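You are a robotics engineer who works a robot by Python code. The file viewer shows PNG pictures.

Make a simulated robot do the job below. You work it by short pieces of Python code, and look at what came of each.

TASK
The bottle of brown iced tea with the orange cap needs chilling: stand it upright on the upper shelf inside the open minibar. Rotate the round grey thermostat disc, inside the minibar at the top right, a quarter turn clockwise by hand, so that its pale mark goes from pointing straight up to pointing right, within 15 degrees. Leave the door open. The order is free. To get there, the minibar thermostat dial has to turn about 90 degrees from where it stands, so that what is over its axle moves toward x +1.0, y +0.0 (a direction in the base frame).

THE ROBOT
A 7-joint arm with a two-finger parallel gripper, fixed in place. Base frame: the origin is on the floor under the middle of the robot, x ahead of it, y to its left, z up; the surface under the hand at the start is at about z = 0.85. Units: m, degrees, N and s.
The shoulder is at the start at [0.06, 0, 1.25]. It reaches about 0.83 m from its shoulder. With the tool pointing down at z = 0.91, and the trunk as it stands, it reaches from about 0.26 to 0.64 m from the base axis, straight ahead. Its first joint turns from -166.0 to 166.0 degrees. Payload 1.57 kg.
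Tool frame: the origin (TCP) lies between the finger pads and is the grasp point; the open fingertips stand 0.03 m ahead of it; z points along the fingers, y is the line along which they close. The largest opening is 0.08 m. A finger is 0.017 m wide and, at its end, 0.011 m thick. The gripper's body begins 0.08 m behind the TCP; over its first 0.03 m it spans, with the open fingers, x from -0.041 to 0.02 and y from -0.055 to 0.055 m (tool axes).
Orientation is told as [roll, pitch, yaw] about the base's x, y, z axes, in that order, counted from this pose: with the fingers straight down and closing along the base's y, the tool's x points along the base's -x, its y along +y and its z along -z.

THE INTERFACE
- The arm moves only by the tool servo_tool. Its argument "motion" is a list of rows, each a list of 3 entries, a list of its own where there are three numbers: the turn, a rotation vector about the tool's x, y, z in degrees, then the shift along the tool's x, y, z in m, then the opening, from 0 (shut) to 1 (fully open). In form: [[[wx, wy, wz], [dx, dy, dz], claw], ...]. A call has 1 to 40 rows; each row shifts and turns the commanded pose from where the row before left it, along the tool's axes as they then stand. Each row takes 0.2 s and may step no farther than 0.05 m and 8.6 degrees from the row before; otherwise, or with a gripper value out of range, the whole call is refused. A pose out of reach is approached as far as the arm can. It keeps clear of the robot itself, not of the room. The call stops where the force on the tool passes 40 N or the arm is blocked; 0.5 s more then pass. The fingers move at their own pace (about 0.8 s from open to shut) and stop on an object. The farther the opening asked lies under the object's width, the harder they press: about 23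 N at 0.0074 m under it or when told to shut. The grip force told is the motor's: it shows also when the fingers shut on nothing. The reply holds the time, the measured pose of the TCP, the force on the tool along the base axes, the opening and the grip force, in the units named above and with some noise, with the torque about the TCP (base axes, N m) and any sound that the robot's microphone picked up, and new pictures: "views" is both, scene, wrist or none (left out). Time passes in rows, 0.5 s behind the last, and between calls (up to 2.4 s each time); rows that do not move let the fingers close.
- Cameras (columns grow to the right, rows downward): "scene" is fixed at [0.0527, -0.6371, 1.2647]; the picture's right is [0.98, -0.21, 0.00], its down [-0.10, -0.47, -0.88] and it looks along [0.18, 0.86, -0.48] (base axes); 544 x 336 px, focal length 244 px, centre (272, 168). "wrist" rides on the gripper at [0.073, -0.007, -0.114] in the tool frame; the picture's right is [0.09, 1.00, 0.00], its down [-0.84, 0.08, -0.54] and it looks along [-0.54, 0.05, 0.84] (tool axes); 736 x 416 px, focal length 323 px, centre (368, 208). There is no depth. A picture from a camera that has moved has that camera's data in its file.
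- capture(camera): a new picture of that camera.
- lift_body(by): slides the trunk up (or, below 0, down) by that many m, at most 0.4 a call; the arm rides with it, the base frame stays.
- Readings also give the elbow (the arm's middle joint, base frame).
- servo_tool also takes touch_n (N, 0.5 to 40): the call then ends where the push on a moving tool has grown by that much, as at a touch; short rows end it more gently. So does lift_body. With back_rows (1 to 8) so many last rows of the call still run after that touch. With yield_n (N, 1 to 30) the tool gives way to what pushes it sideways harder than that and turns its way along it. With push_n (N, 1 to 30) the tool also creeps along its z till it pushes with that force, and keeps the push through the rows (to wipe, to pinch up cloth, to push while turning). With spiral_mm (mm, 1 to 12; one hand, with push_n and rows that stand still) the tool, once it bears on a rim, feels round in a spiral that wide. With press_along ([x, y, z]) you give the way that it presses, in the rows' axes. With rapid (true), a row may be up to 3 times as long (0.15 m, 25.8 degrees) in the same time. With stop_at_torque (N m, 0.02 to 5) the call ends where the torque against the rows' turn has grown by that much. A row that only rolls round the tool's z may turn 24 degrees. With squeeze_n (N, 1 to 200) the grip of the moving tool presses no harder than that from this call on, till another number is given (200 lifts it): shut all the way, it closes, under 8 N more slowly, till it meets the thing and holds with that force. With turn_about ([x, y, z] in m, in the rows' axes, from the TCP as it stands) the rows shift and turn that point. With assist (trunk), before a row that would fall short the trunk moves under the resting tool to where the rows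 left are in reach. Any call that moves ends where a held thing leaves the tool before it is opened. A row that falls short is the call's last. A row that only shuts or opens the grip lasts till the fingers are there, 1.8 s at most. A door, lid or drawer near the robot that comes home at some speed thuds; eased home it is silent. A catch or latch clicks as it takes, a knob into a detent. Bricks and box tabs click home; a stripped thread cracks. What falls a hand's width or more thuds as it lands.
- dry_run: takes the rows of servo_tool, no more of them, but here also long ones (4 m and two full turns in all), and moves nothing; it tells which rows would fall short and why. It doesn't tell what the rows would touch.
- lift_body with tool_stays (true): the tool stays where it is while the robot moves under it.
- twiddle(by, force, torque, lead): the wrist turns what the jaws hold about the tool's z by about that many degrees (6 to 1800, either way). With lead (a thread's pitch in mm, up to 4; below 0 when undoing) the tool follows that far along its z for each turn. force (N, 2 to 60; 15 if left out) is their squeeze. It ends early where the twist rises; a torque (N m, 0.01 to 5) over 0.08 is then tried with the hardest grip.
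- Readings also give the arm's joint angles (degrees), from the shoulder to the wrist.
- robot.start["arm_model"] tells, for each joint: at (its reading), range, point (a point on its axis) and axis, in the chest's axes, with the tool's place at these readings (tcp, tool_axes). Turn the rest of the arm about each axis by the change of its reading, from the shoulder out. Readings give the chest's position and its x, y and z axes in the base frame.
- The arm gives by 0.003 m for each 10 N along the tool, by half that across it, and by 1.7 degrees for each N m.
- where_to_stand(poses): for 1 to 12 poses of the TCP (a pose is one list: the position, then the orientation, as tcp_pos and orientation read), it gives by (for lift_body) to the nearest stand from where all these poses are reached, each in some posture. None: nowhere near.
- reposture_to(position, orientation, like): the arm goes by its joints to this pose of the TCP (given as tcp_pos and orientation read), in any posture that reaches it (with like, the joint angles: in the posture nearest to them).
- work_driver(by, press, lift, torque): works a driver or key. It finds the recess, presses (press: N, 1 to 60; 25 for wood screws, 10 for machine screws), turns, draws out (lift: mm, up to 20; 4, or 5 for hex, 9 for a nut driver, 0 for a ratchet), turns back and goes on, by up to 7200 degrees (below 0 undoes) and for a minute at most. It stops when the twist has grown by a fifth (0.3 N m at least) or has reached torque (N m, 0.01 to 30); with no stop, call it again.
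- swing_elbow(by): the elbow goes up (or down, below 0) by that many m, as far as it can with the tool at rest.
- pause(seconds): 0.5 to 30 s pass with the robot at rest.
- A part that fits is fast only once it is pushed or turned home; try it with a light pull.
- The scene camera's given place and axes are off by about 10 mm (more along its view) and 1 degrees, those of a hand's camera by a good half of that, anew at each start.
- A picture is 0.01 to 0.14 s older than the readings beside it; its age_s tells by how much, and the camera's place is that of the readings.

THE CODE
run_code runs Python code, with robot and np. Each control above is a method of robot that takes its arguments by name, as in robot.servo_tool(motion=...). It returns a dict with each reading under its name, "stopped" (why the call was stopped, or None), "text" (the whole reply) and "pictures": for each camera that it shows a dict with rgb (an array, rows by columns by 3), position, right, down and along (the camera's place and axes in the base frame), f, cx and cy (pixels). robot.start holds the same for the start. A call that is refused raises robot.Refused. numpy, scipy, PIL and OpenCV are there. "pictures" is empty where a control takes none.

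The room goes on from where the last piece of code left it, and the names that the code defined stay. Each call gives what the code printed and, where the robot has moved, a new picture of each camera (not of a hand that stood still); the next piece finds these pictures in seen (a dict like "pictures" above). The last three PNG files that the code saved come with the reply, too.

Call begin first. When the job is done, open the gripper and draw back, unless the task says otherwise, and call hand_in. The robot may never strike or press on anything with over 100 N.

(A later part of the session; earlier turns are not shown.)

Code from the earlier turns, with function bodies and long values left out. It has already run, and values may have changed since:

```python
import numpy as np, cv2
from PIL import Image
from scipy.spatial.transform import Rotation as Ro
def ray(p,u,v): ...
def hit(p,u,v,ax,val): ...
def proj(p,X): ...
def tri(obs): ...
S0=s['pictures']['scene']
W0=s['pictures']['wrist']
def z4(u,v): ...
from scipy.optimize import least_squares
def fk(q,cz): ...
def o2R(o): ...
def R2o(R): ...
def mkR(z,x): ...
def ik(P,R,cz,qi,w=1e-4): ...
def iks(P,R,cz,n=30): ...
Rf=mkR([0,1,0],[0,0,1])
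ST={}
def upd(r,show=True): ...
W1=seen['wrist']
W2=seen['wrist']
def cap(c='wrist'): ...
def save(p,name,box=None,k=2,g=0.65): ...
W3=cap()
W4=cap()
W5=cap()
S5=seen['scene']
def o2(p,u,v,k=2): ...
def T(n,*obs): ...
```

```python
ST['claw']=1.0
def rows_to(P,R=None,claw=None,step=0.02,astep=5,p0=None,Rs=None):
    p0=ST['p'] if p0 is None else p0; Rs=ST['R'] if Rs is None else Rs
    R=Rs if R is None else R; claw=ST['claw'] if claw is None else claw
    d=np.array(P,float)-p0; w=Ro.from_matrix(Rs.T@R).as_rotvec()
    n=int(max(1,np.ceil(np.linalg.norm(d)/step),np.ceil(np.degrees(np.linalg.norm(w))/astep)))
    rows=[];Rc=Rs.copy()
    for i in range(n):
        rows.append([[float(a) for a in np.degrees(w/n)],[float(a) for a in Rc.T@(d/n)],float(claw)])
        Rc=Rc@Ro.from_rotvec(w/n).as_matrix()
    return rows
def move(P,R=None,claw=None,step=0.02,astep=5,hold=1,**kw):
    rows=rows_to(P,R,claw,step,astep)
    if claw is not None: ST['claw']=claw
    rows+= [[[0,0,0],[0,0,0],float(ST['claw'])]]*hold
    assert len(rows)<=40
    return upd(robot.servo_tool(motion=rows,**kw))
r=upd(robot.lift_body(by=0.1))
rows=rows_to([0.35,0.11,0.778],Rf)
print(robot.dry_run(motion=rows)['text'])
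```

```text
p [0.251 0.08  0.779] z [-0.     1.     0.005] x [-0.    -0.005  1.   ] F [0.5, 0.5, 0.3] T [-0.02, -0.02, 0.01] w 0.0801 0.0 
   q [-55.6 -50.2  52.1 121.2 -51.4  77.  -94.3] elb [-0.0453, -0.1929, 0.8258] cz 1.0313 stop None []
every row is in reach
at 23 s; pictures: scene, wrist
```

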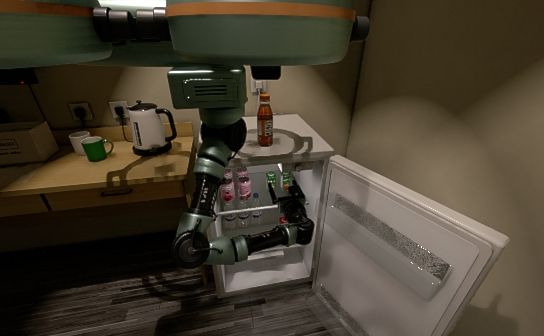

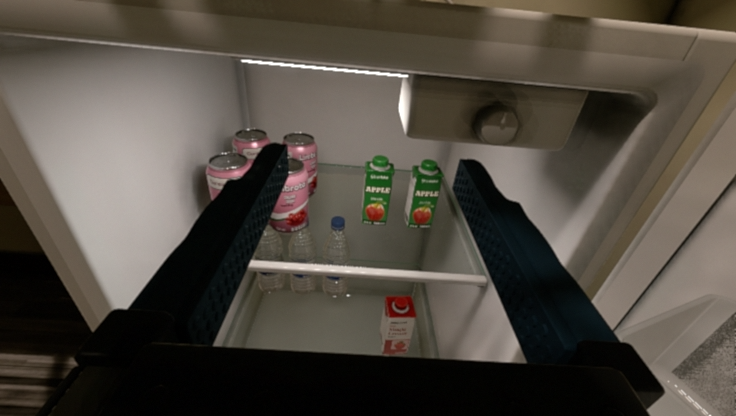

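```python
W6=seen['wrist']
move([0.35,0.11,0.778],Rf)
W7=cap();save(W7,'a.png',(250,20,500,200),5,0.55)
move([0.35,0.15,0.745],Rf)
W8=cap();save(W8,'b.png',(250,0,500,180),5,0.55)
```

```text
p [0.347 0.11  0.778] z [-0.007  1.    -0.003] x [0.002 0.003 1.   ] F [-0.1, 0.2, -0.1] T [0.0, -0.01, 0.01] w 0.0801 0.0 
   q [-79.6 -38.5  70.4 108.2 -55.1  74.5 -87. ] elb [0.0572, -0.1819, 0.7881] cz 1.0313 stop None []
p [0.353 0.151 0.745] z [ 0.002  1.    -0.004] x [0.003 0.004 1.   ] F [-0.1, 1.0, 1.2] T [0.01, 0.02, 0.02] w 0.0801 0.1 
   q [-81.3 -34.   65.8 104.7 -59.3  70.3 -90.5] elb [0.0635, -0.1612, 0.7743] cz 1.0313 stop None []
at 26 s; pictures: scene, wrist, a.png, b.png
```

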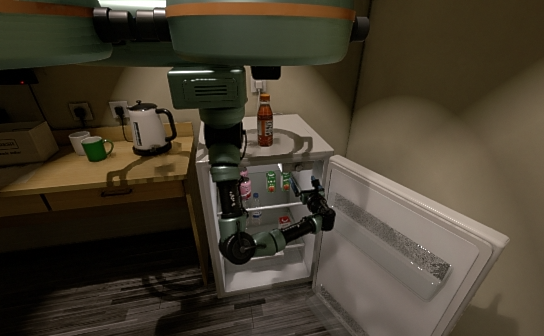

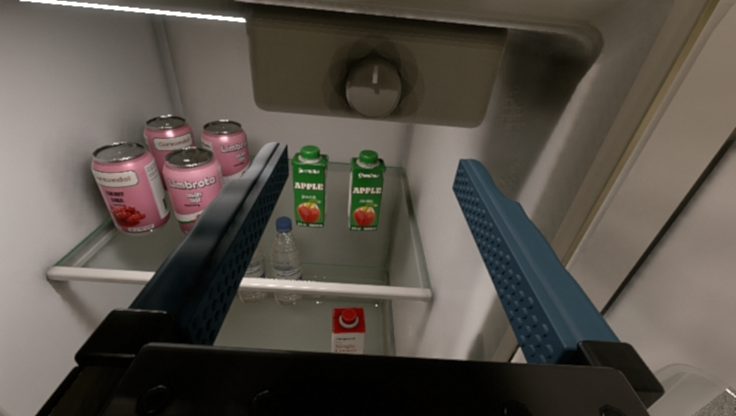

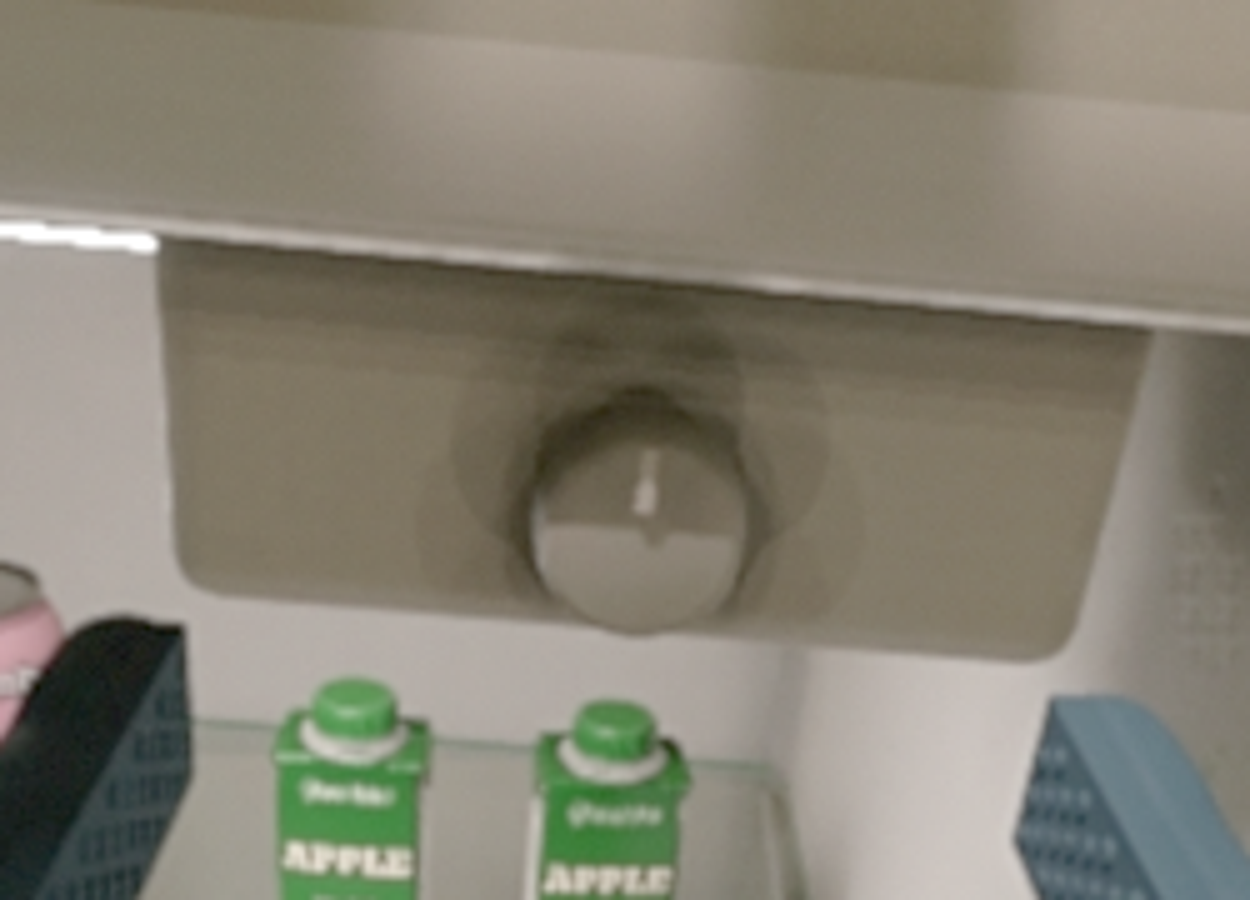

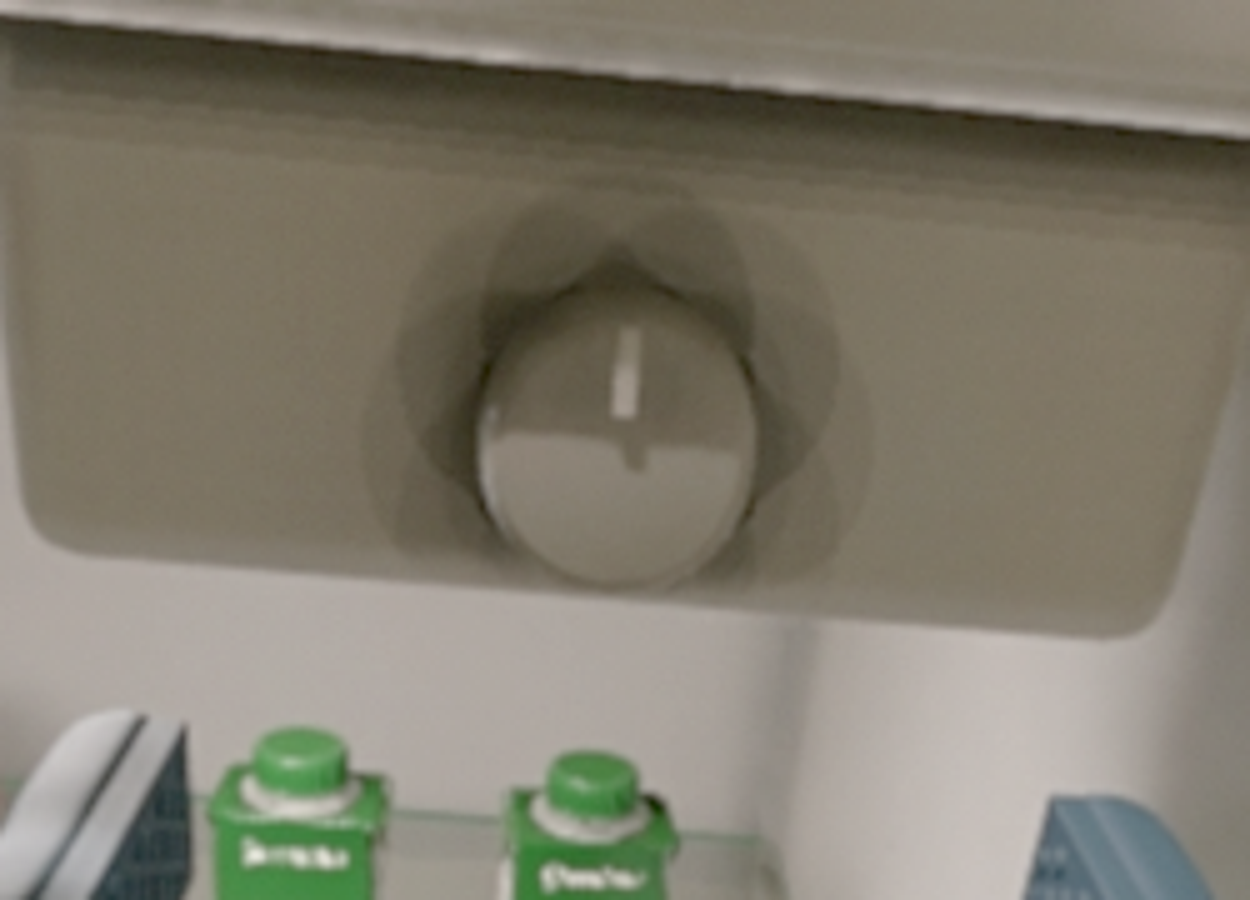

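```python
def oz(p,u,v,x0,y0,k): return (p,x0+(u+.5)/k-.5,y0+(v+.5)/k-.5)
a=lambda u,v:oz(W7,u,v,250,20,5); b=lambda u,v:oz(W8,u,v,250,0,5)
T('mark bottom',a(644,515),b(623,418));T('mark top',a(651,450),b(630,328));T('bottom',a(637,634),b(618,590))
T('hous bl',a(185,585),b(35,540));T('hous br',a(1065,650),b(1155,625))
def Rroll(a): return Rf@Ro.from_euler('z',a,degrees=True).as_matrix()
def toolcam(p,P,R): return R.T@(p['position']-P),R.T@np.column_stack([p['right'],p['down'],p['along']])
print(toolcam(W8,ST['p'],ST['R']))
for x,y in ((.0085,-.04),(-.0085,-.04),(.0085,.04),(-.0085,.04)): print(proj(W8,ST['p']+ST['R']@[x,y,.03]))
move([0.354,0.15,0.777],Rroll(0),claw=0.65,hold=3)
V={}
V[0]=cap();save(V[0],'a.png',(270,60,470,220),5,0.55)
move([0.354,0.15,0.777],Rroll(-45),hold=3)
V[-45]=cap();save(V[-45],'b.png',(270,60,470,220),5,0.55)
move([0.354,0.15,0.777],Rroll(35),hold=3)
V[35]=cap();save(V[35],'c.png',(270,60,470,220),5,0.55)
```

```text
mark bottom [0.354 0.212 0.783] [array([-1.8, -0. ]), array([ 2.4, -0. ])]
mark top [0.354 0.214 0.791] [array([-2., -0.]), array([ 2.6, -0. ])]
bottom [0.355 0.219 0.762] [array([-1.4, -0. ]), array([ 1.9, -0. ])]
hous bl [0.289 0.222 0.762] [array([-1.2,  1. ]), array([ 1.5, -1.3])]
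hous br [0.43  0.253 0.753] [array([-0.7, -0.6]), array([0.9, 0.7])]
(array([ 0.073, -0.007, -0.113]), array([[ 0.093, -0.837, -0.539],
       [ 0.996,  0.077,  0.051],
       [-0.001, -0.541,  0.841]]))
[286.378 153.559]
[287.843 184.826]
[451.407 167.604]
[443.791 197.333]
p [0.352 0.148 0.777] z [0.002 1.    0.002] x [-0.003 -0.002  1.   ] F [-0.2, -0.4, -0.6] T [-0.03, -0.03, -0.02] w 0.052 0.1 
   q [-81.6 -35.4  68.1 109.8 -58.8  69.2 -85.9] elb [0.0649, -0.1674, 0.778] cz 1.0313 stop None []
p [0.355 0.15  0.776] z [ 0.007  1.    -0.004] x [-0.708  0.007  0.706] F [-0.8, -0.4, 0.2] T [0.0, -0.05, 0.0] w 0.052 0.0 
   q [ -77.6  -28.5   69.8  109.6  -65.4   75.4 -126.9] elb [0.0583, -0.1353, 0.7634] cz 1.0313 stop None []
p [0.354 0.15  0.778] z [-0.     1.     0.004] x [ 0.571 -0.003  0.821] F [-0.1, -0.1, -0.3] T [-0.02, 0.01, -0.02] w 0.052 0.1 
   q [-86.5 -40.9  67.7 109.4 -52.9  64.3 -54.2] elb [0.0744, -0.189, 0.797] cz 1.0313 stop None []
at 33 s; pictures: scene, wrist, a.png, b.png, c.png
```

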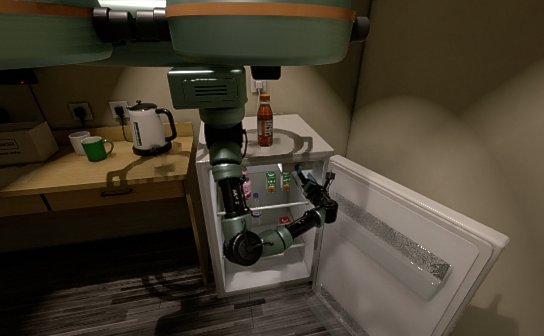

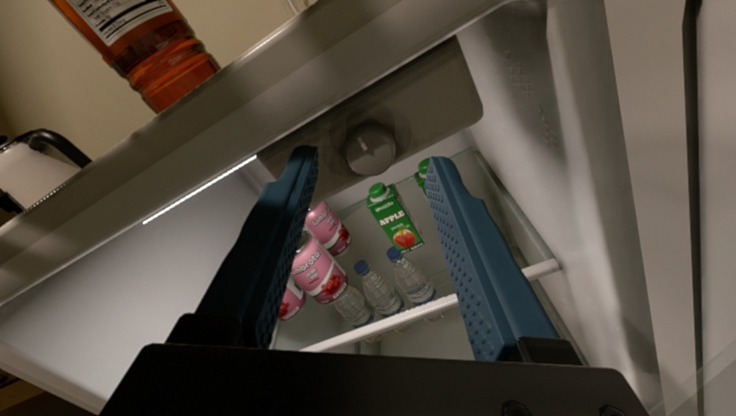

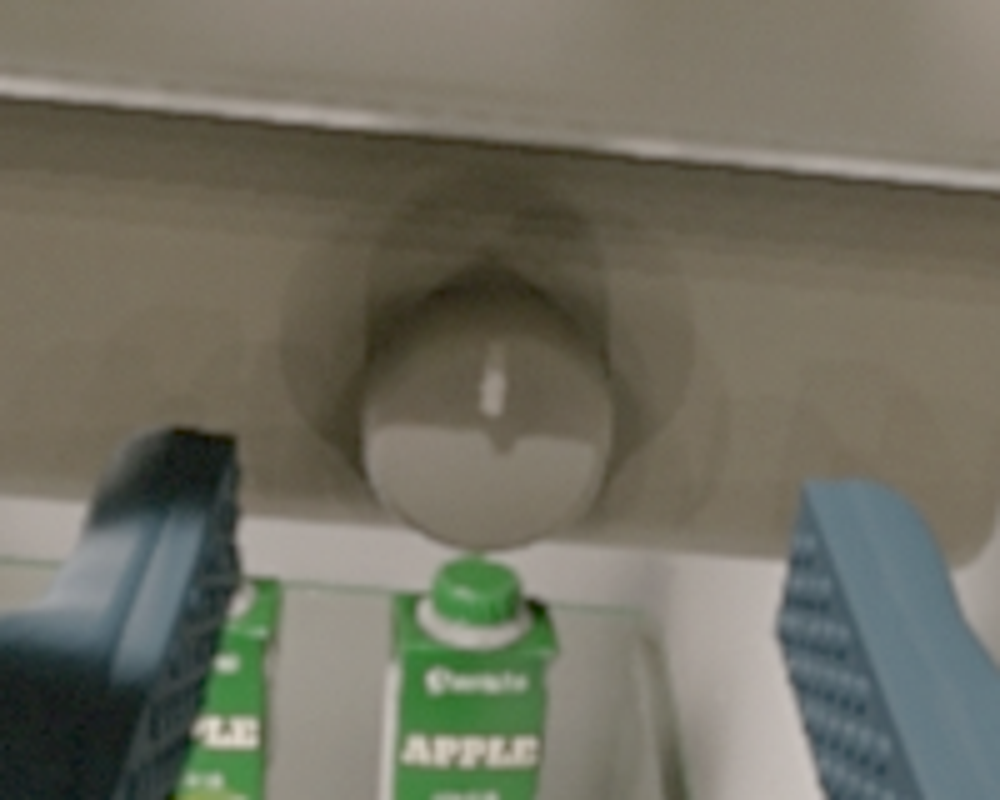

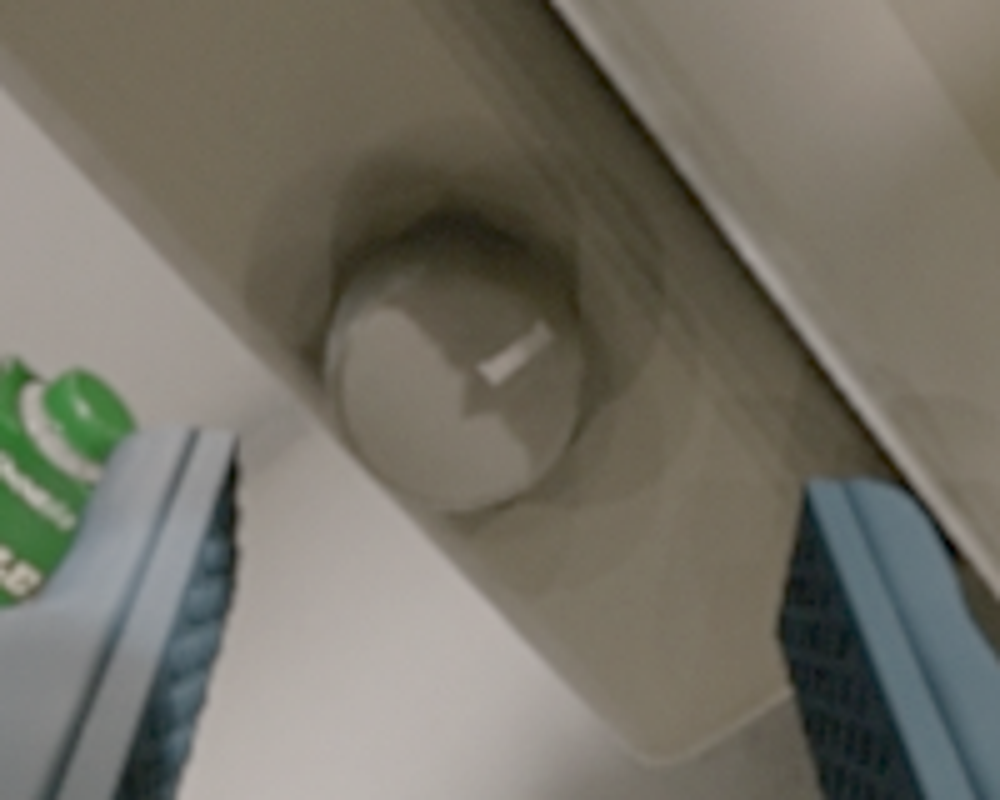

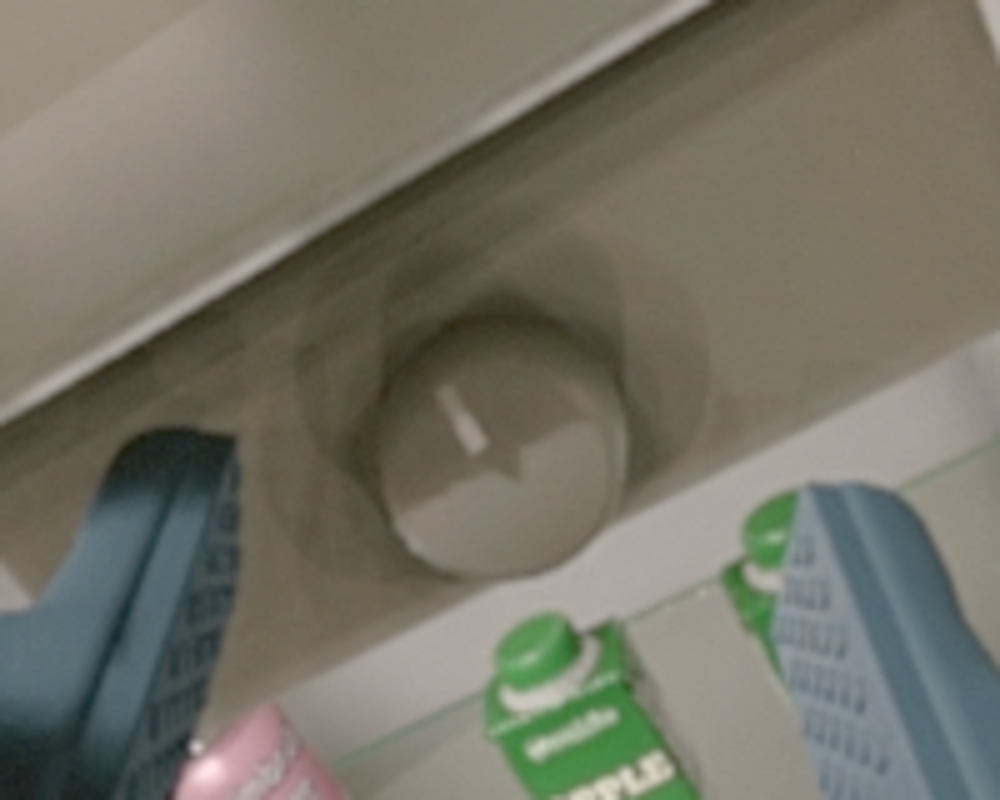

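```python
v=lambda k,u,w:oz(V[k],u,w,270,60,5)
F={'mb':[a(644,515),b(623,418),v(0,491,416),v(-45,487,375),v(35,479,449)],
 'mt':[a(651,450),b(630,328),v(0,497,342),v(-45,548,332),v(35,445,389)],
 'cap1':[o2(W4,760,330),o2(W5,775,194),a(356,697),b(300,747),v(35,535,640)],
 'cap2':[o2(W4,856,339),o2(W5,882,205),a(615,720),b(594,770),v(0,477,578),v(-45,95,402)],
 'c1bl':[o2(W4,724,457),o2(W5,733,348),o2(W3,709,601),(W8,294,225)],
 'bcap':[(W0,148,141),(W1,265,66),(W2,341,230)]}
tc,Rc=toolcam(V[35],ST['p'],ST['R'])
Ctool=dict(position=tc,right=Rc[:,0],down=Rc[:,1],along=Rc[:,2],f=323.,cx=368.,cy=208.)
def corr(p,x=None):
    x=CAL if x is None else x
    R=np.column_stack([p['right'],p['down'],p['along']]);q=dict(p)
    q['position']=p['position']+R@x[:3];R=R@Ro.from_rotvec(x[3:6]).as_matrix()
    q['right'],q['down'],q['along']=R.T;return q
names=list(F);X0=np.concatenate([tri(F[n])[0] for n in names])
tips=[([0,-.04,.03],(288,158.5)),([0,.04,.03],(456.5,173.5)),([0,-.026,.03],(317,160.8)),([0,.026,.03],(428.4,171))]
def res(x,wt):
    r=[x[:3]/0.004,x[3:6]/np.radians(0.6)]
    for i,n in enumerate(names):
        for p,u,w in F[n]: r.append((proj(corr(p,x),x[6+3*i:9+3*i])-[u,w])/1.0)
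    for X,uv in tips: r.append(wt*(proj(corr(Ctool,x),X)-uv))
    return np.concatenate(r)
for wt in (0,0.7):
    sol=least_squares(res,np.r_[np.zeros(6),X0],args=(wt,),x_scale=0.01)
    CAL=sol.x[:6];print(wt,CAL[:3]*1000,np.degrees(CAL[3:]),np.sqrt(np.mean(sol.fun**2)))
    for i,n in enumerate(names): print(n,(sol.x[6+3*i:9+3*i]*1000).round(1))
    print([proj(corr(Ctool),X)-uv for X,uv in tips])
print(sol.fun.round(1))
```

```text
0 [-0.013  2.665  4.004] [-0.405 -0.932  0.007] 0.7186049389530013
mb [349.9 207.8 778. ]
mt [350.  207.5 786.3]
cap1 [275.7 457.9 629.2]
cap2 [357.1 461.7 626.5]
c1bl [254.1 433.4 513.3]
bcap [ 224.8  312.5 1058.3]
[array([1.626, 1.596]), array([-0.823,  0.082]), array([2.113, 1.691]), array([-1.359,  0.257])]
0.7 [-0.046  2.971  5.462] [-0.341 -0.871 -0.058] 0.7581502157550343
mb [350.  207.1 777.8]
mt [350.1 206.9 786. ]
cap1 [276.1 458.7 628.9]
cap2 [357.6 462.8 626.2]
c1bl [254.8 434.9 512.6]
bcap [ 225.4  313.3 1058. ]
[array([0.6  , 0.771]), array([-0.316, -0.385]), array([1.375, 0.931]), array([-1.1  , -0.271])]
[-0.   0.7  1.4 -0.6 -1.5 -0.1 -2.6  0.2 -0.2 -0.9 -0.3  0.7  0.7  0.7  1.5 -0.8 -2.6  0.8  0.2 -0.8  0.1  1.2  0.5  0.1  0.8 -1.3 -0.1 -0.3  0.3 -0.  -1.1
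 -0.1  0.4  0.   0.6  0.1 -0.2 -0.3  0.6  0.5 -0.8  0.1  0.1  0.8  0.2  0.5  1.  -1.2 -0.5 -0.1  0.2 -0.5 -0.5  0.3  0.7  0.4 -0.   0.1  0.1 -0.4  0.3  0.
  0.4  0.5 -0.2 -0.3  1.   0.7 -0.8 -0.2]
at 33 s; pictures: none, as the robot has not moved
```

```python
def rect(p,y,c=(0.35,0.775),h=0.045,n=450,g=0.5):
    p=corr(p);xs=np.linspace(c[0]-h,c[0]+h,n);zs=np.linspace(c[1]+h,c[1]-h,n)
    X,Z=np.meshgrid(xs,zs);D=np.stack([X,np.full_like(X,y),Z],-1)-p['position']
    z=D@p['along'];u=p['cx']+p['f']*(D@p['right'])/z;w=p['cy']+p['f']*(D@p['down'])/z
    im=cv2.remap(p['rgb'],u.astype(np.float32),w.astype(np.float32),cv2.INTER_CUBIC)
    im=np.clip((im/255.)**g*300,0,255).astype(np.uint8)
    for k in range(0,n+1,50):
        im[:8,min(k,n-1)]=(255,0,0);im[min(k,n-1),:8]=(255,0,0)
    cv2.drawMarker(im,(n//2,n//2),(255,0,0),cv2.MARKER_CROSS,10,1)
    return im
L=[W4,W7,W8,V[0],V[-45],V[35]]
ims=[rect(p,0.208) for p in L]
Image.fromarray(np.vstack([np.hstack(ims[:3]),np.hstack(ims[3:])])).save('a.png')
def TC(n,*obs): return T(n,*[(corr(p),u,w) for p,u,w in obs])
TC('hous bl',a(185,585),b(35,540),o2(W4,812,298));TC('hous br',a(1065,650),b(1155,625),o2(W4,1112,320),v(-45,655,762))
TC('top fr',o2(W3,1203,530),o2(W4,1472,112))
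TC('c1br',o2(W4,771,460),o2(W5,785,350),o2(W3,750,603))
TC('can front L top',o2(W4,458,333),o2(W5,434,186),(W8,119,152))
TC('can front R top',o2(W5,563,197),(W8,190,157))
TC('shelf R end',o2(W4,965,572),(W8,431,294),(W6,485,280))
TC('shelf L end',o2(W5,312,408),(W8,49,273))
for y in (0.2,0.21,0.22,0.23): print(y,hit(corr(W7),*a(640,272)[1:],1,y),hit(corr(W8),*b(640,70)[1:],1,y),hit(corr(W3),*o2(W3,880,567)[1:],1,y))
```

```text
hous bl [0.283 0.234 0.751] [array([-1.3,  0.5]), array([1.3, 0.5]), array([ 0.3, -0.7])]
hous br [0.422 0.242 0.75 ] [array([-0.9,  0.7]), array([1. , 1.2]), array([ 0.5, -0.5]), array([ 0.4, -1.2])]
top fr [0.49  0.211 0.847] [array([0., 0.]), array([-0.1, -0. ])]
c1br [0.298 0.437 0.512] [array([-0. , -0.3]), array([0.8, 0.3]), array([-0.6,  0. ])]
can front L top [0.044 0.415 0.624] [array([0.1, 0.6]), array([-0.1,  0.1]), array([-0.1, -0.9])]
can front R top [0.13  0.417 0.624] [array([0.3, 0.5]), array([-0.5, -0.5])]
shelf R end [0.451 0.331 0.497] [array([ 0.7, -0.7]), array([-0.3, -0.4]), array([-0.5,  1. ])]
shelf L end [-0.014  0.317  0.505] [array([-0.2, -0.3]), array([0.3, 0.2])]
0.2 [0.348 0.2   0.809] [0.349 0.2   0.807] [0.333 0.2   0.817]
0.21 [0.348 0.21  0.807] [0.349 0.21  0.807] [0.337 0.21  0.807]
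0.22 [0.349 0.22  0.805] [0.349 0.22  0.806] [0.341 0.22  0.797]
0.23 [0.349 0.23  0.804] [0.349 0.23  0.806] [0.345 0.23  0.786]
at 33 s; pictures: a.png
```

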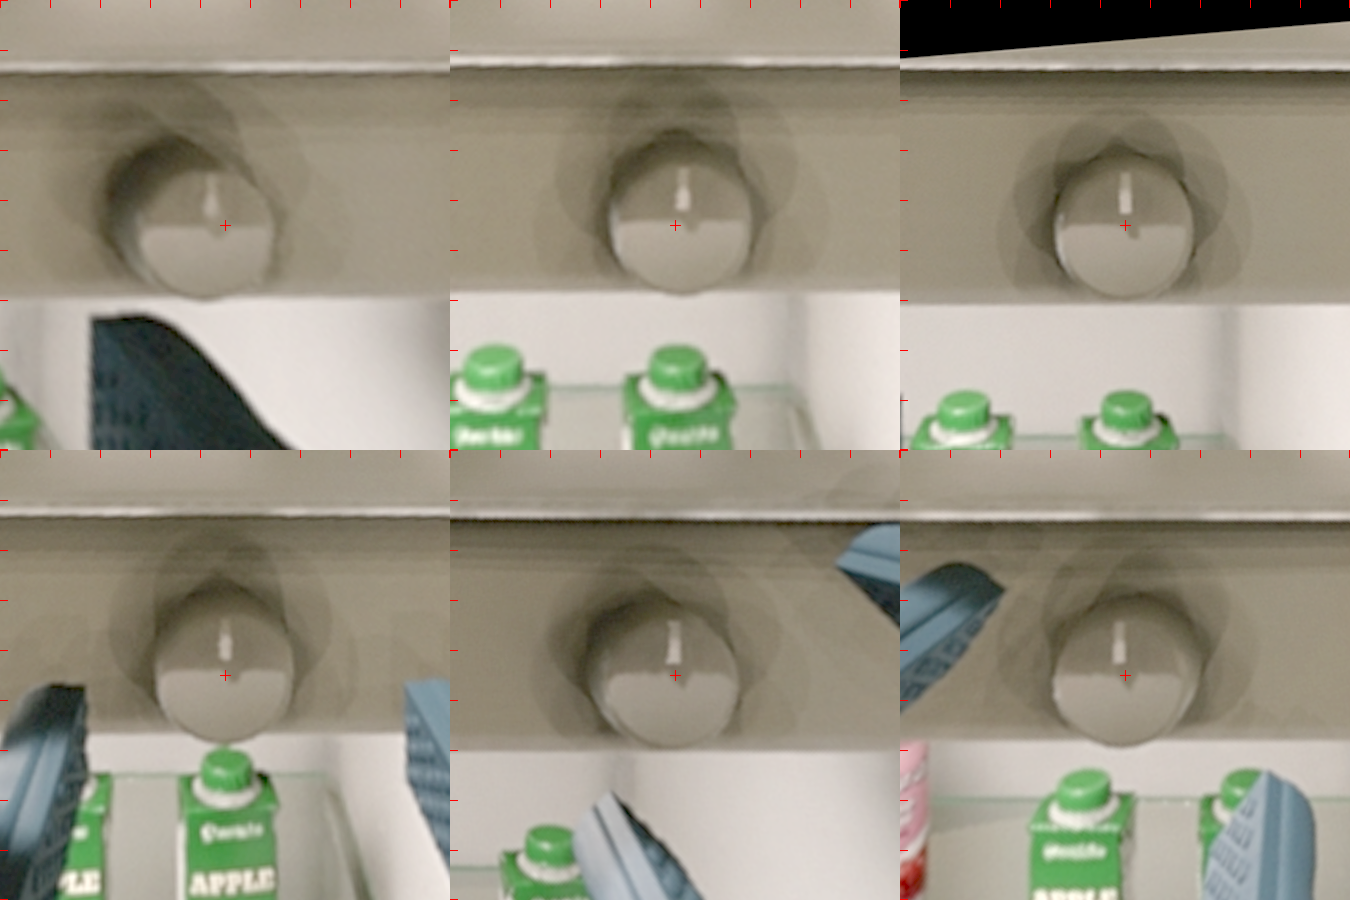

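```python
K=np.array([0.350,0.208,0.774])
move([K[0],0.165,K[2]],Rroll(-45),claw=0.5,hold=4)
for i in range(6):
    r=robot.pause(seconds=0.5);print(r['tcp_pos'],r['chest position'],r['force'])
upd(r)
p=cap();V['pre']=p
save(p,'a.png',(270,80,470,240),5,0.55)
Image.fromarray(rect(p,0.208,n=900)).save('b.png')
```

```text
p [0.35  0.167 0.775] z [-0.004  1.    -0.004] x [-0.705  0.     0.71 ] F [-0.2, 0.5, -0.3] T [0.0, 0.01, 0.01] w 0.0401 0.0 
   q [ -77.3  -27.9   67.2  110.5  -66.6   73.8 -126.4] elb [0.0607, -0.1328, 0.7604] cz 1.0313 stop None []
[0.3504, 0.1666, 0.7746] [0.0004, 0.0006, 1.0313] [0.3, -0.6, -0.9]
[0.3504, 0.1666, 0.7746] [0.0004, 0.0006, 1.0313] [0.1, 0.9, 0.5]
[0.3504, 0.1666, 0.7746] [0.0004, 0.0006, 1.0313] [0.0, -0.6, -0.9]
[0.3504, 0.1665, 0.7746] [0.0004, 0.0006, 1.0313] [-0.8, 0.0, 0.8]
[0.3504, 0.1666, 0.7746] [0.0004, 0.0006, 1.0313] [-0.9, 0.1, 0.7]
[0.3504, 0.1666, 0.7746] [0.0004, 0.0006, 1.0313] [-0.3, -0.3, 0.1]
p [0.35  0.167 0.775] z [-0.004  1.    -0.004] x [-0.705  0.     0.71 ] F [-0.3, -0.3, 0.1] T [-0.01, -0.01, 0.0] w 0.0401 0.1 
   q [ -77.3  -27.9   67.2  110.5  -66.6   73.8 -126.4] elb [0.0607, -0.1328, 0.7604] cz 1.0313 stop None []
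at 40 s; pictures: scene, wrist, a.png, b.png
```

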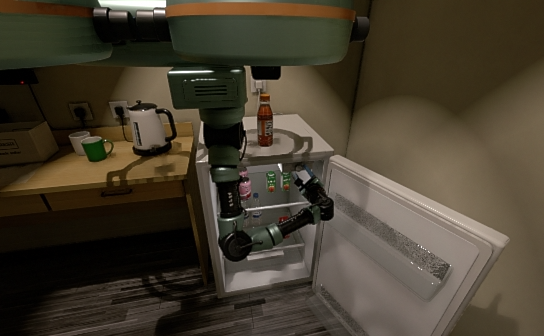

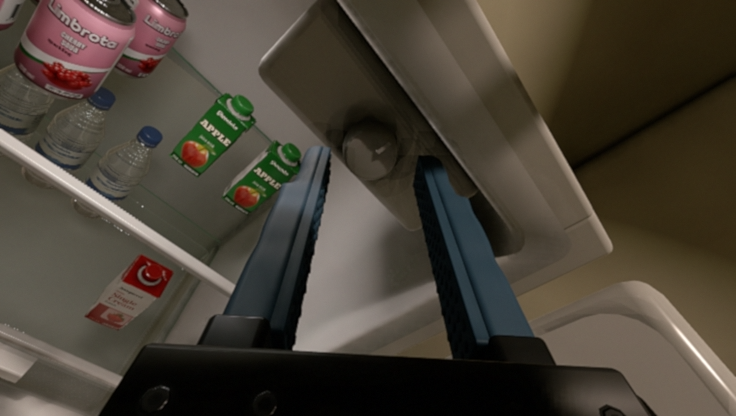

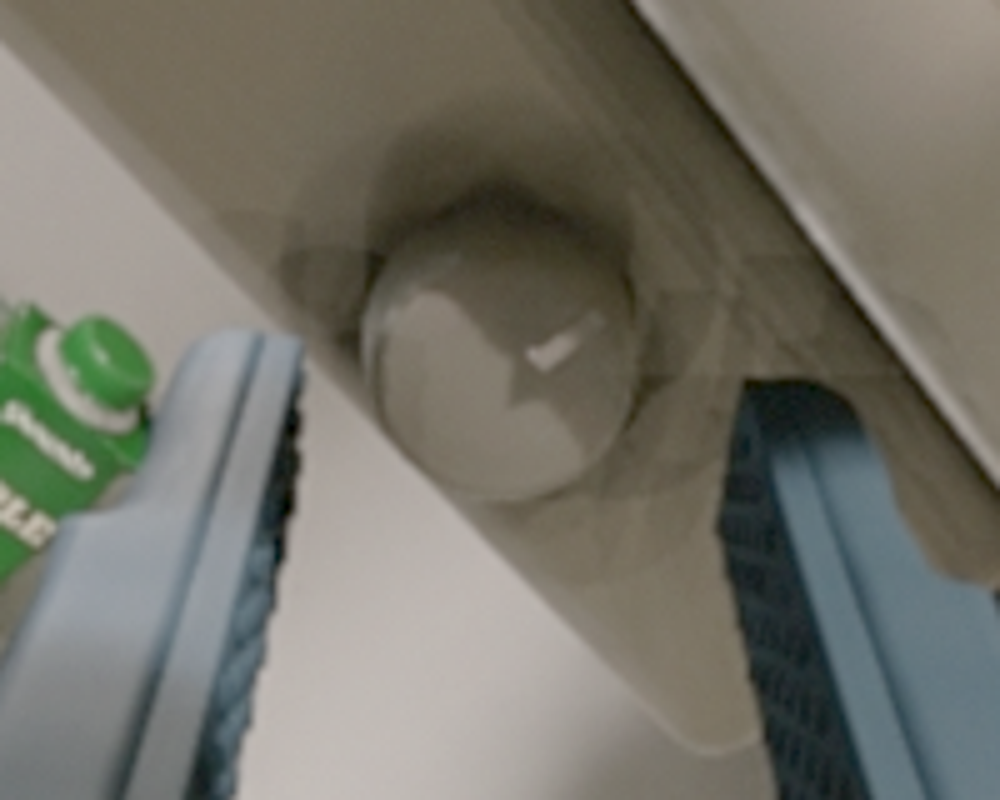

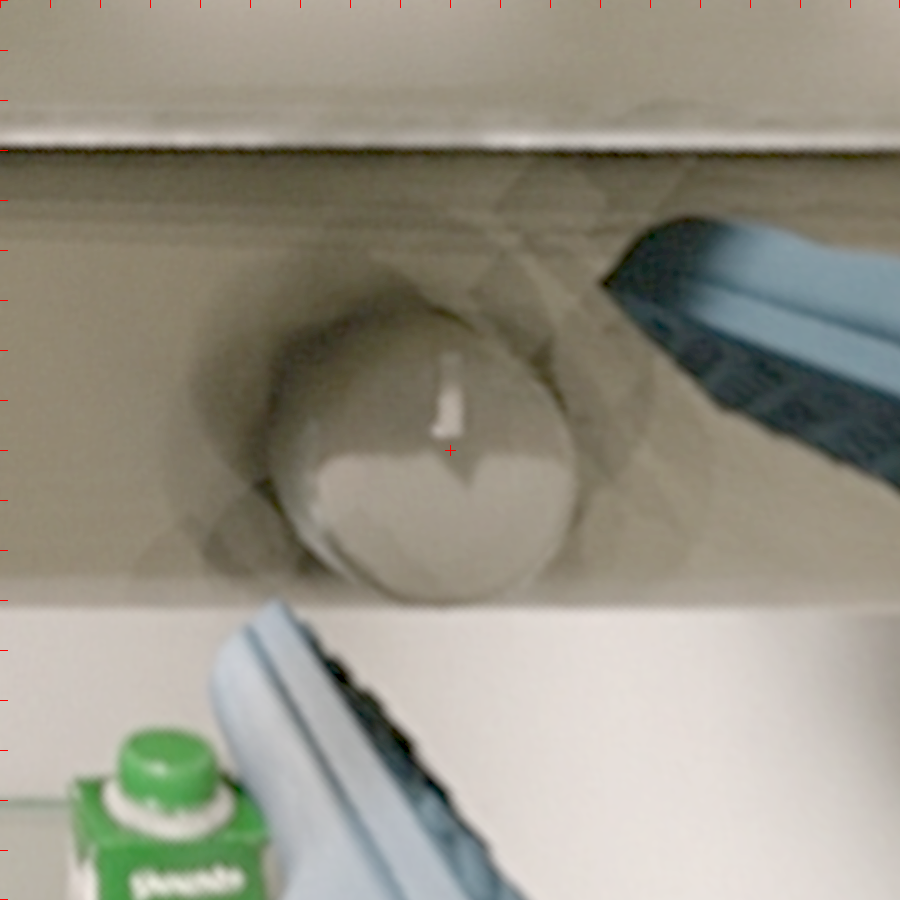

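```python
K=np.array([0.3497,0.208,0.7735])
r=move([K[0],0.197,K[2]],Rroll(-45),claw=0.46,step=0.003,hold=2,touch_n=3.5)
print(r['text'])
p=cap();V['in']=p
save(p,'a.png',(270,100,470,260),5,0.55)
```

```text
p [0.349 0.196 0.775] z [0.003 1.    0.006] x [-0.706 -0.002  0.708] F [-0.6, 0.1, 0.3] T [0.0, -0.02, 0.0] w 0.037 0.1 
   q [ -77.9  -26.    63.8  111.6  -69.4   69.6 -125.8] elb [0.0591, -0.1243, 0.7553] cz 1.0313 stop None []
clock: 43.1
tcp_pos: [0.349, 0.1958, 0.7752]
orientation: [90.5, 45.1, 0.2]
force: [-0.6, 0.1, 0.3]
mean force: [0.16, -0.15, 0.01]
ft_torque: [0.0, -0.02, 0.0]
grip_width: 0.037
grip_force: 0.1
joint angles: [-77.9, -26.0, 63.8, 111.6, -69.4, 69.6, -125.8]
elbow: [0.0591, -0.1243, 0.7553]
joints allow a turn about the tool's z of: [340.0, -50.0]
trunk travel left (down, up): [-0.405, 0.585]
chest position: [0.0004, 0.0006, 1.0313]
chest axes: [[1.0, 0.0, 0.0], [0.0, 1.0, 0.0], [0.0, 0.0, 1.0]]
at 43 s; pictures: scene, wrist, a.png
```

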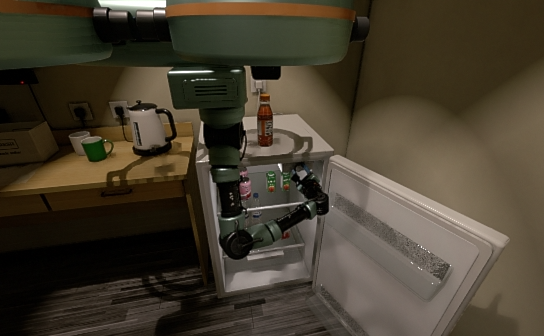

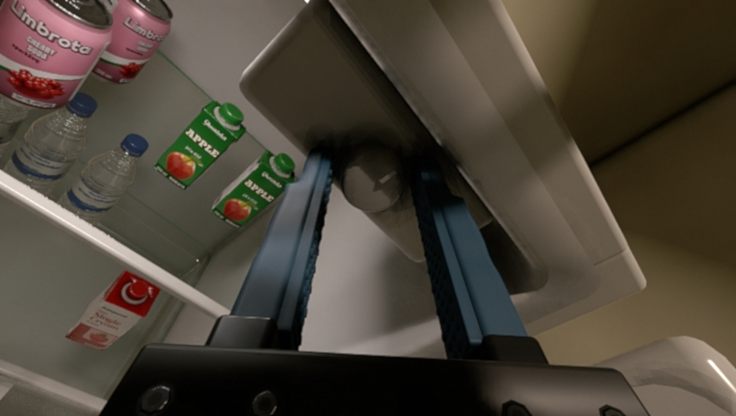

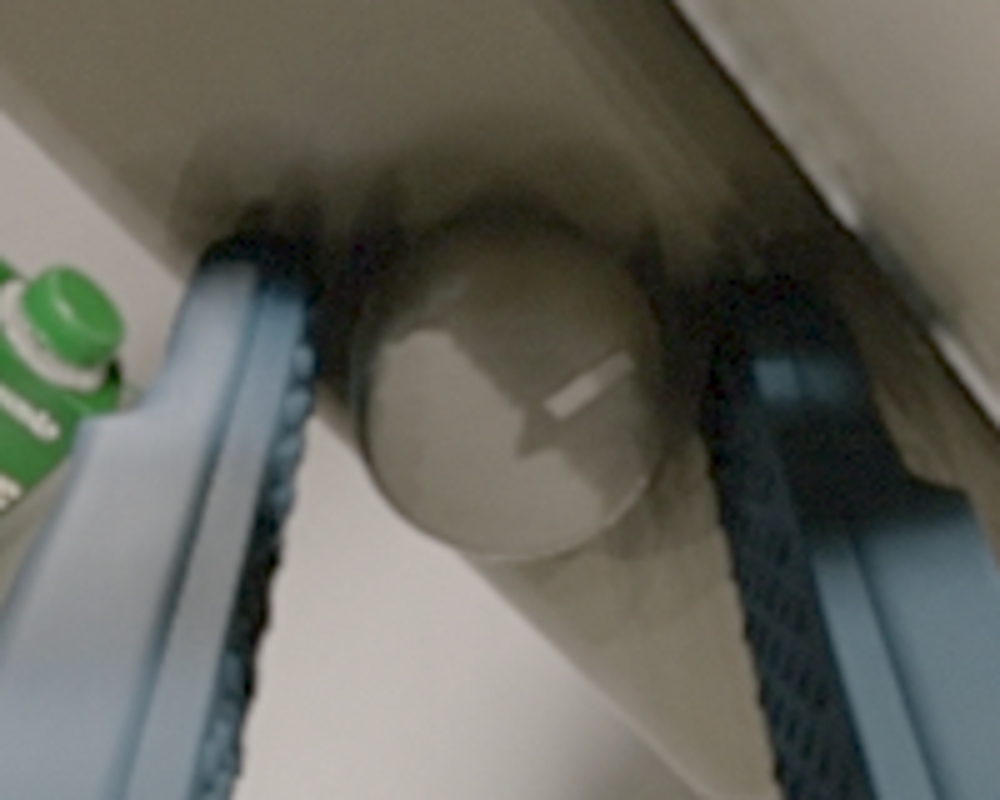

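```python
r=move([K[0],0.196,K[2]],Rroll(-45),hold=3)
ST['claw']=0.0
r=upd(robot.servo_tool(motion=[[[0,0,0],[0,0,0],0.0]]*5,squeeze_n=15))
print(r['text'])
p=cap();V['grip']=p
save(p,'a.png',(270,100,470,260),5,0.55)
```

```text
p [0.349 0.195 0.773] z [ 0.005  1.    -0.004] x [-0.71   0.006  0.705] F [-1.4, 0.9, -1.0] T [0.03, -0.02, 0.0] w 0.037 0.1 
   q [ -78.3  -26.    64.2  111.5  -69.9   69.8 -125.8] elb [0.0633, -0.1266, 0.7571] cz 1.0313 stop None []
p [0.349 0.195 0.773] z [ 0.     1.    -0.005] x [-0.711  0.004  0.703] F [-0.6, 0.2, 0.3] T [0.03, -0.01, -0.06] w 0.0297 13.6 
   q [ -78.4  -25.9   64.4  111.4  -70.    69.9 -125.8] elb [0.062, -0.124, 0.7553] cz 1.0313 stop None []
clock: 45.6
tcp_pos: [0.3492, 0.1951, 0.7731]
orientation: [89.6, 44.7, -0.3]
force: [-0.6, 0.2, 0.3]
mean force: [-0.24, 0.04, 0.03]
ft_torque: [0.03, -0.01, -0.06]
grip_width: 0.0297
grip_force: 13.6
joint angles: [-78.4, -25.9, 64.4, 111.4, -70.0, 69.9, -125.8]
elbow: [0.062, -0.124, 0.7553]
joints allow a turn about the tool's z of: [340.0, -50.0]
trunk travel left (down, up): [-0.405, 0.585]
chest position: [0.0004, 0.0006, 1.0313]
chest axes: [[1.0, 0.0, 0.0], [0.0, 1.0, 0.0], [0.0, 0.0, 1.0]]
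at 46 s; pictures: scene, wrist, a.png
```

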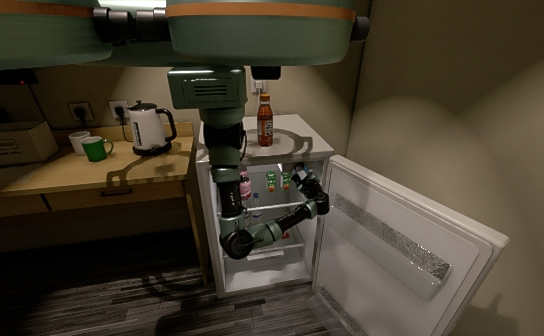

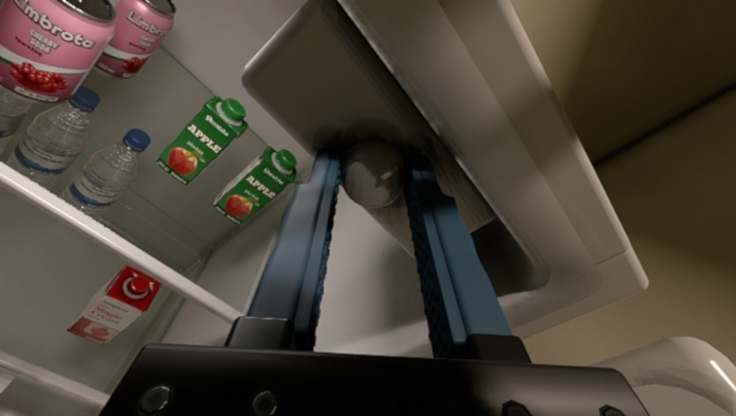

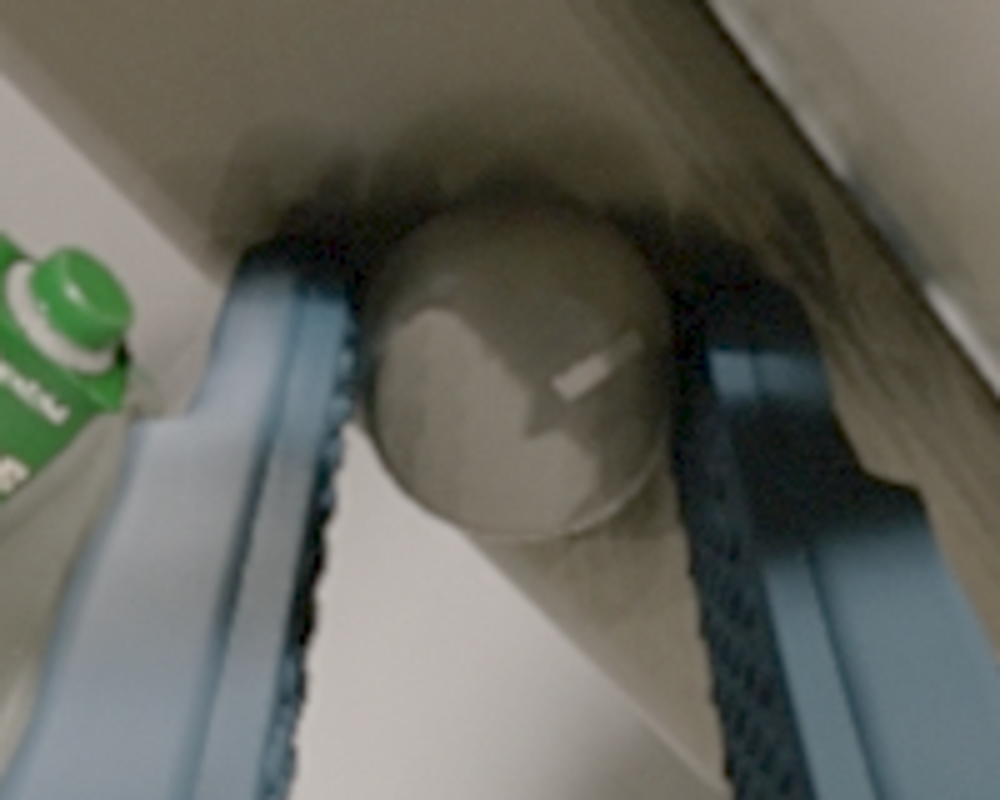

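```python
r=upd(robot.servo_tool(motion=[[[0,0,3.75],[0,0,0],0.0]]*12+[[[0,0,0],[0,0,0],0.0]]*2,stop_at_torque=0.5))
print(r['text'])
p=cap();V['t45']=p
save(p,'a.png',(270,100,470,260),5,0.55)
Image.fromarray(rect(p,0.21,n=700)).save('b.png')
```

```text
p [0.35  0.195 0.773] z [0.003 1.    0.001] x [-0.005 -0.001  1.   ] F [1.9, 0.4, 3.6] T [0.09, -0.02, 0.04] w 0.0297 13.1 
   q [-83.9 -31.3  65.1 111.3 -64.6  64.4 -83.5] elb [0.0741, -0.1493, 0.7669] cz 1.03 stop None []
clock: 48.5
tcp_pos: [0.3497, 0.1951, 0.7731]
orientation: [100.1, 89.7, 9.9]
force: [1.9, 0.4, 3.6]
mean force: [3.09, -0.54, 3.31]
ft_torque: [0.09, -0.02, 0.04]
grip_width: 0.0297
grip_force: 13.1
joint angles: [-83.9, -31.3, 65.1, 111.3, -64.6, 64.4, -83.5]
elbow: [0.0741, -0.1493, 0.7669]
joints allow a turn about the tool's z of: [290.0, -90.0]
trunk travel left (down, up): [-0.405, 0.585]
chest position: [0.0004, 0.0005, 1.03]
chest axes: [[1.0, 0.0, 0.0], [0.0, 1.0, 0.0001], [0.0, -0.0001, 1.0]]
at 49 s; pictures: scene, wrist, a.png, b.png
```

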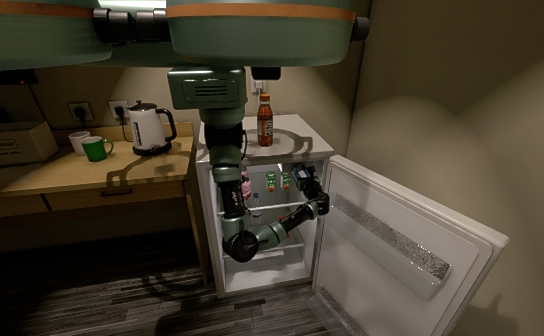

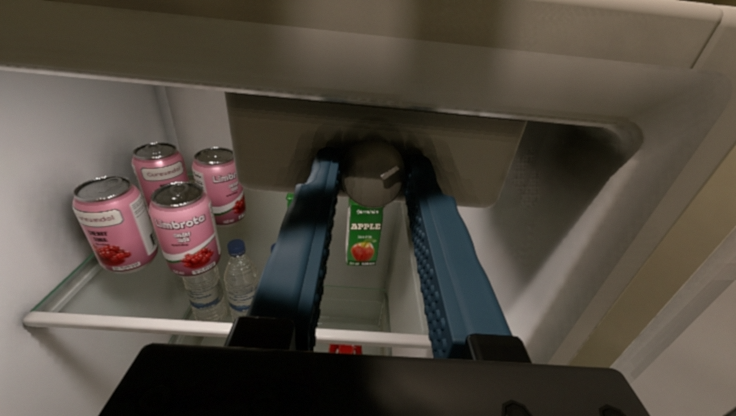

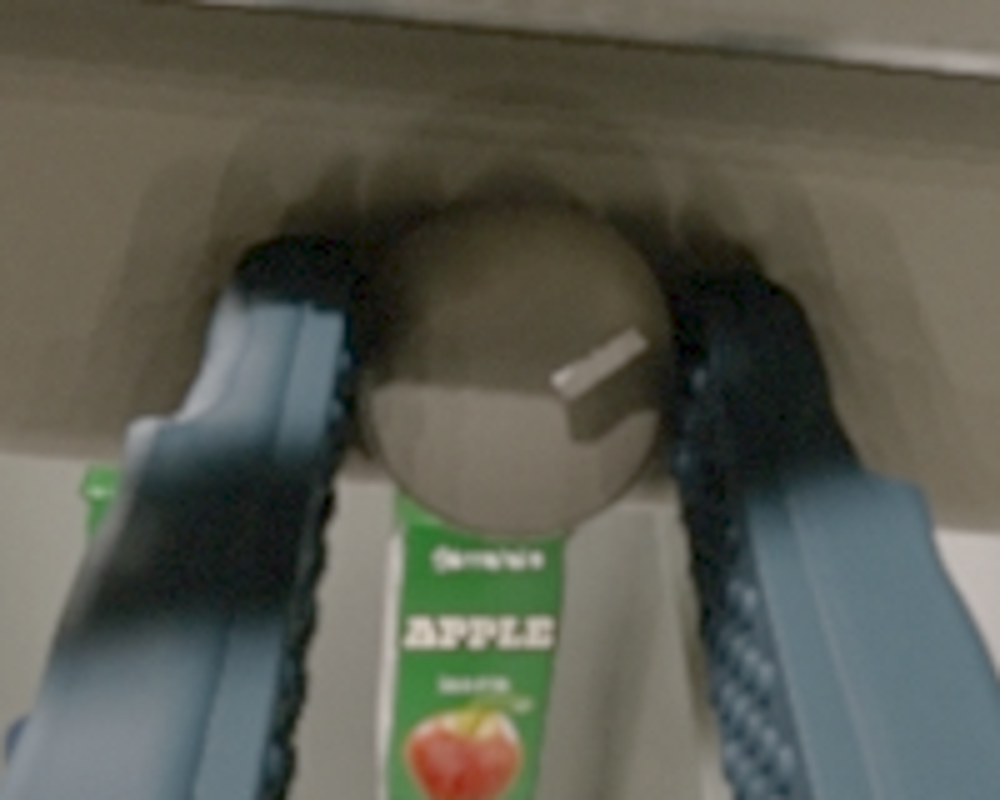

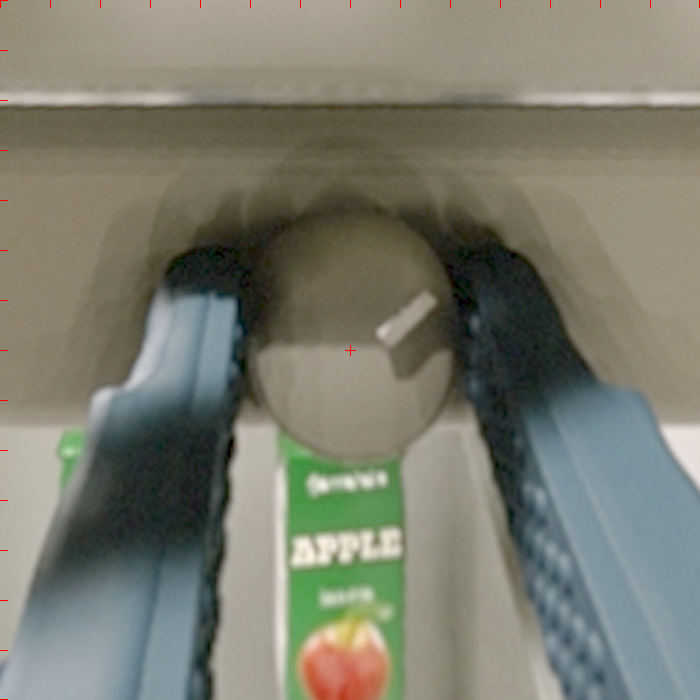

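```python
r=upd(robot.servo_tool(motion=[[[0,0,3.75],[0,0,0],0.0]]*12+[[[0,0,0],[0,0,0],0.0]]*2,stop_at_torque=0.5))
print(r['text'])
p=cap();V['t90']=p
Image.fromarray(rect(p,0.21,n=700)).save('b.png')
```

```text
p [0.35  0.196 0.772] z [0.004 1.    0.001] x [ 0.701 -0.004  0.713] F [2.9, -0.3, 2.8] T [0.16, -0.03, -0.04] w 0.0297 13.5 
   q [-89.1 -37.5  64.6 111.2 -58.   58.2 -42.6] elb [0.0849, -0.1711, 0.7831] cz 1.03 stop None ['heard: click']
clock: 51.4
tcp_pos: [0.35, 0.1961, 0.7719]
orientation: [-90.1, 45.5, 179.7]
force: [2.9, -0.3, 2.8]
mean force: [2.48, 0.41, 2.71]
ft_torque: [0.16, -0.03, -0.04]
grip_width: 0.0297
grip_force: 13.5
joint angles: [-89.1, -37.5, 64.6, 111.2, -58.0, 58.2, -42.6]
elbow: [0.0849, -0.1711, 0.7831]
joints allow a turn about the tool's z of: [250.0, -140.0]
trunk travel left (down, up): [-0.405, 0.585]
chest position: [0.0004, 0.0005, 1.03]
chest axes: [[1.0, 0.0, -0.0001], [0.0, 1.0, 0.0001], [0.0001, -0.0001, 1.0]]
heard: click
at 51 s; pictures: scene, wrist, b.png
```

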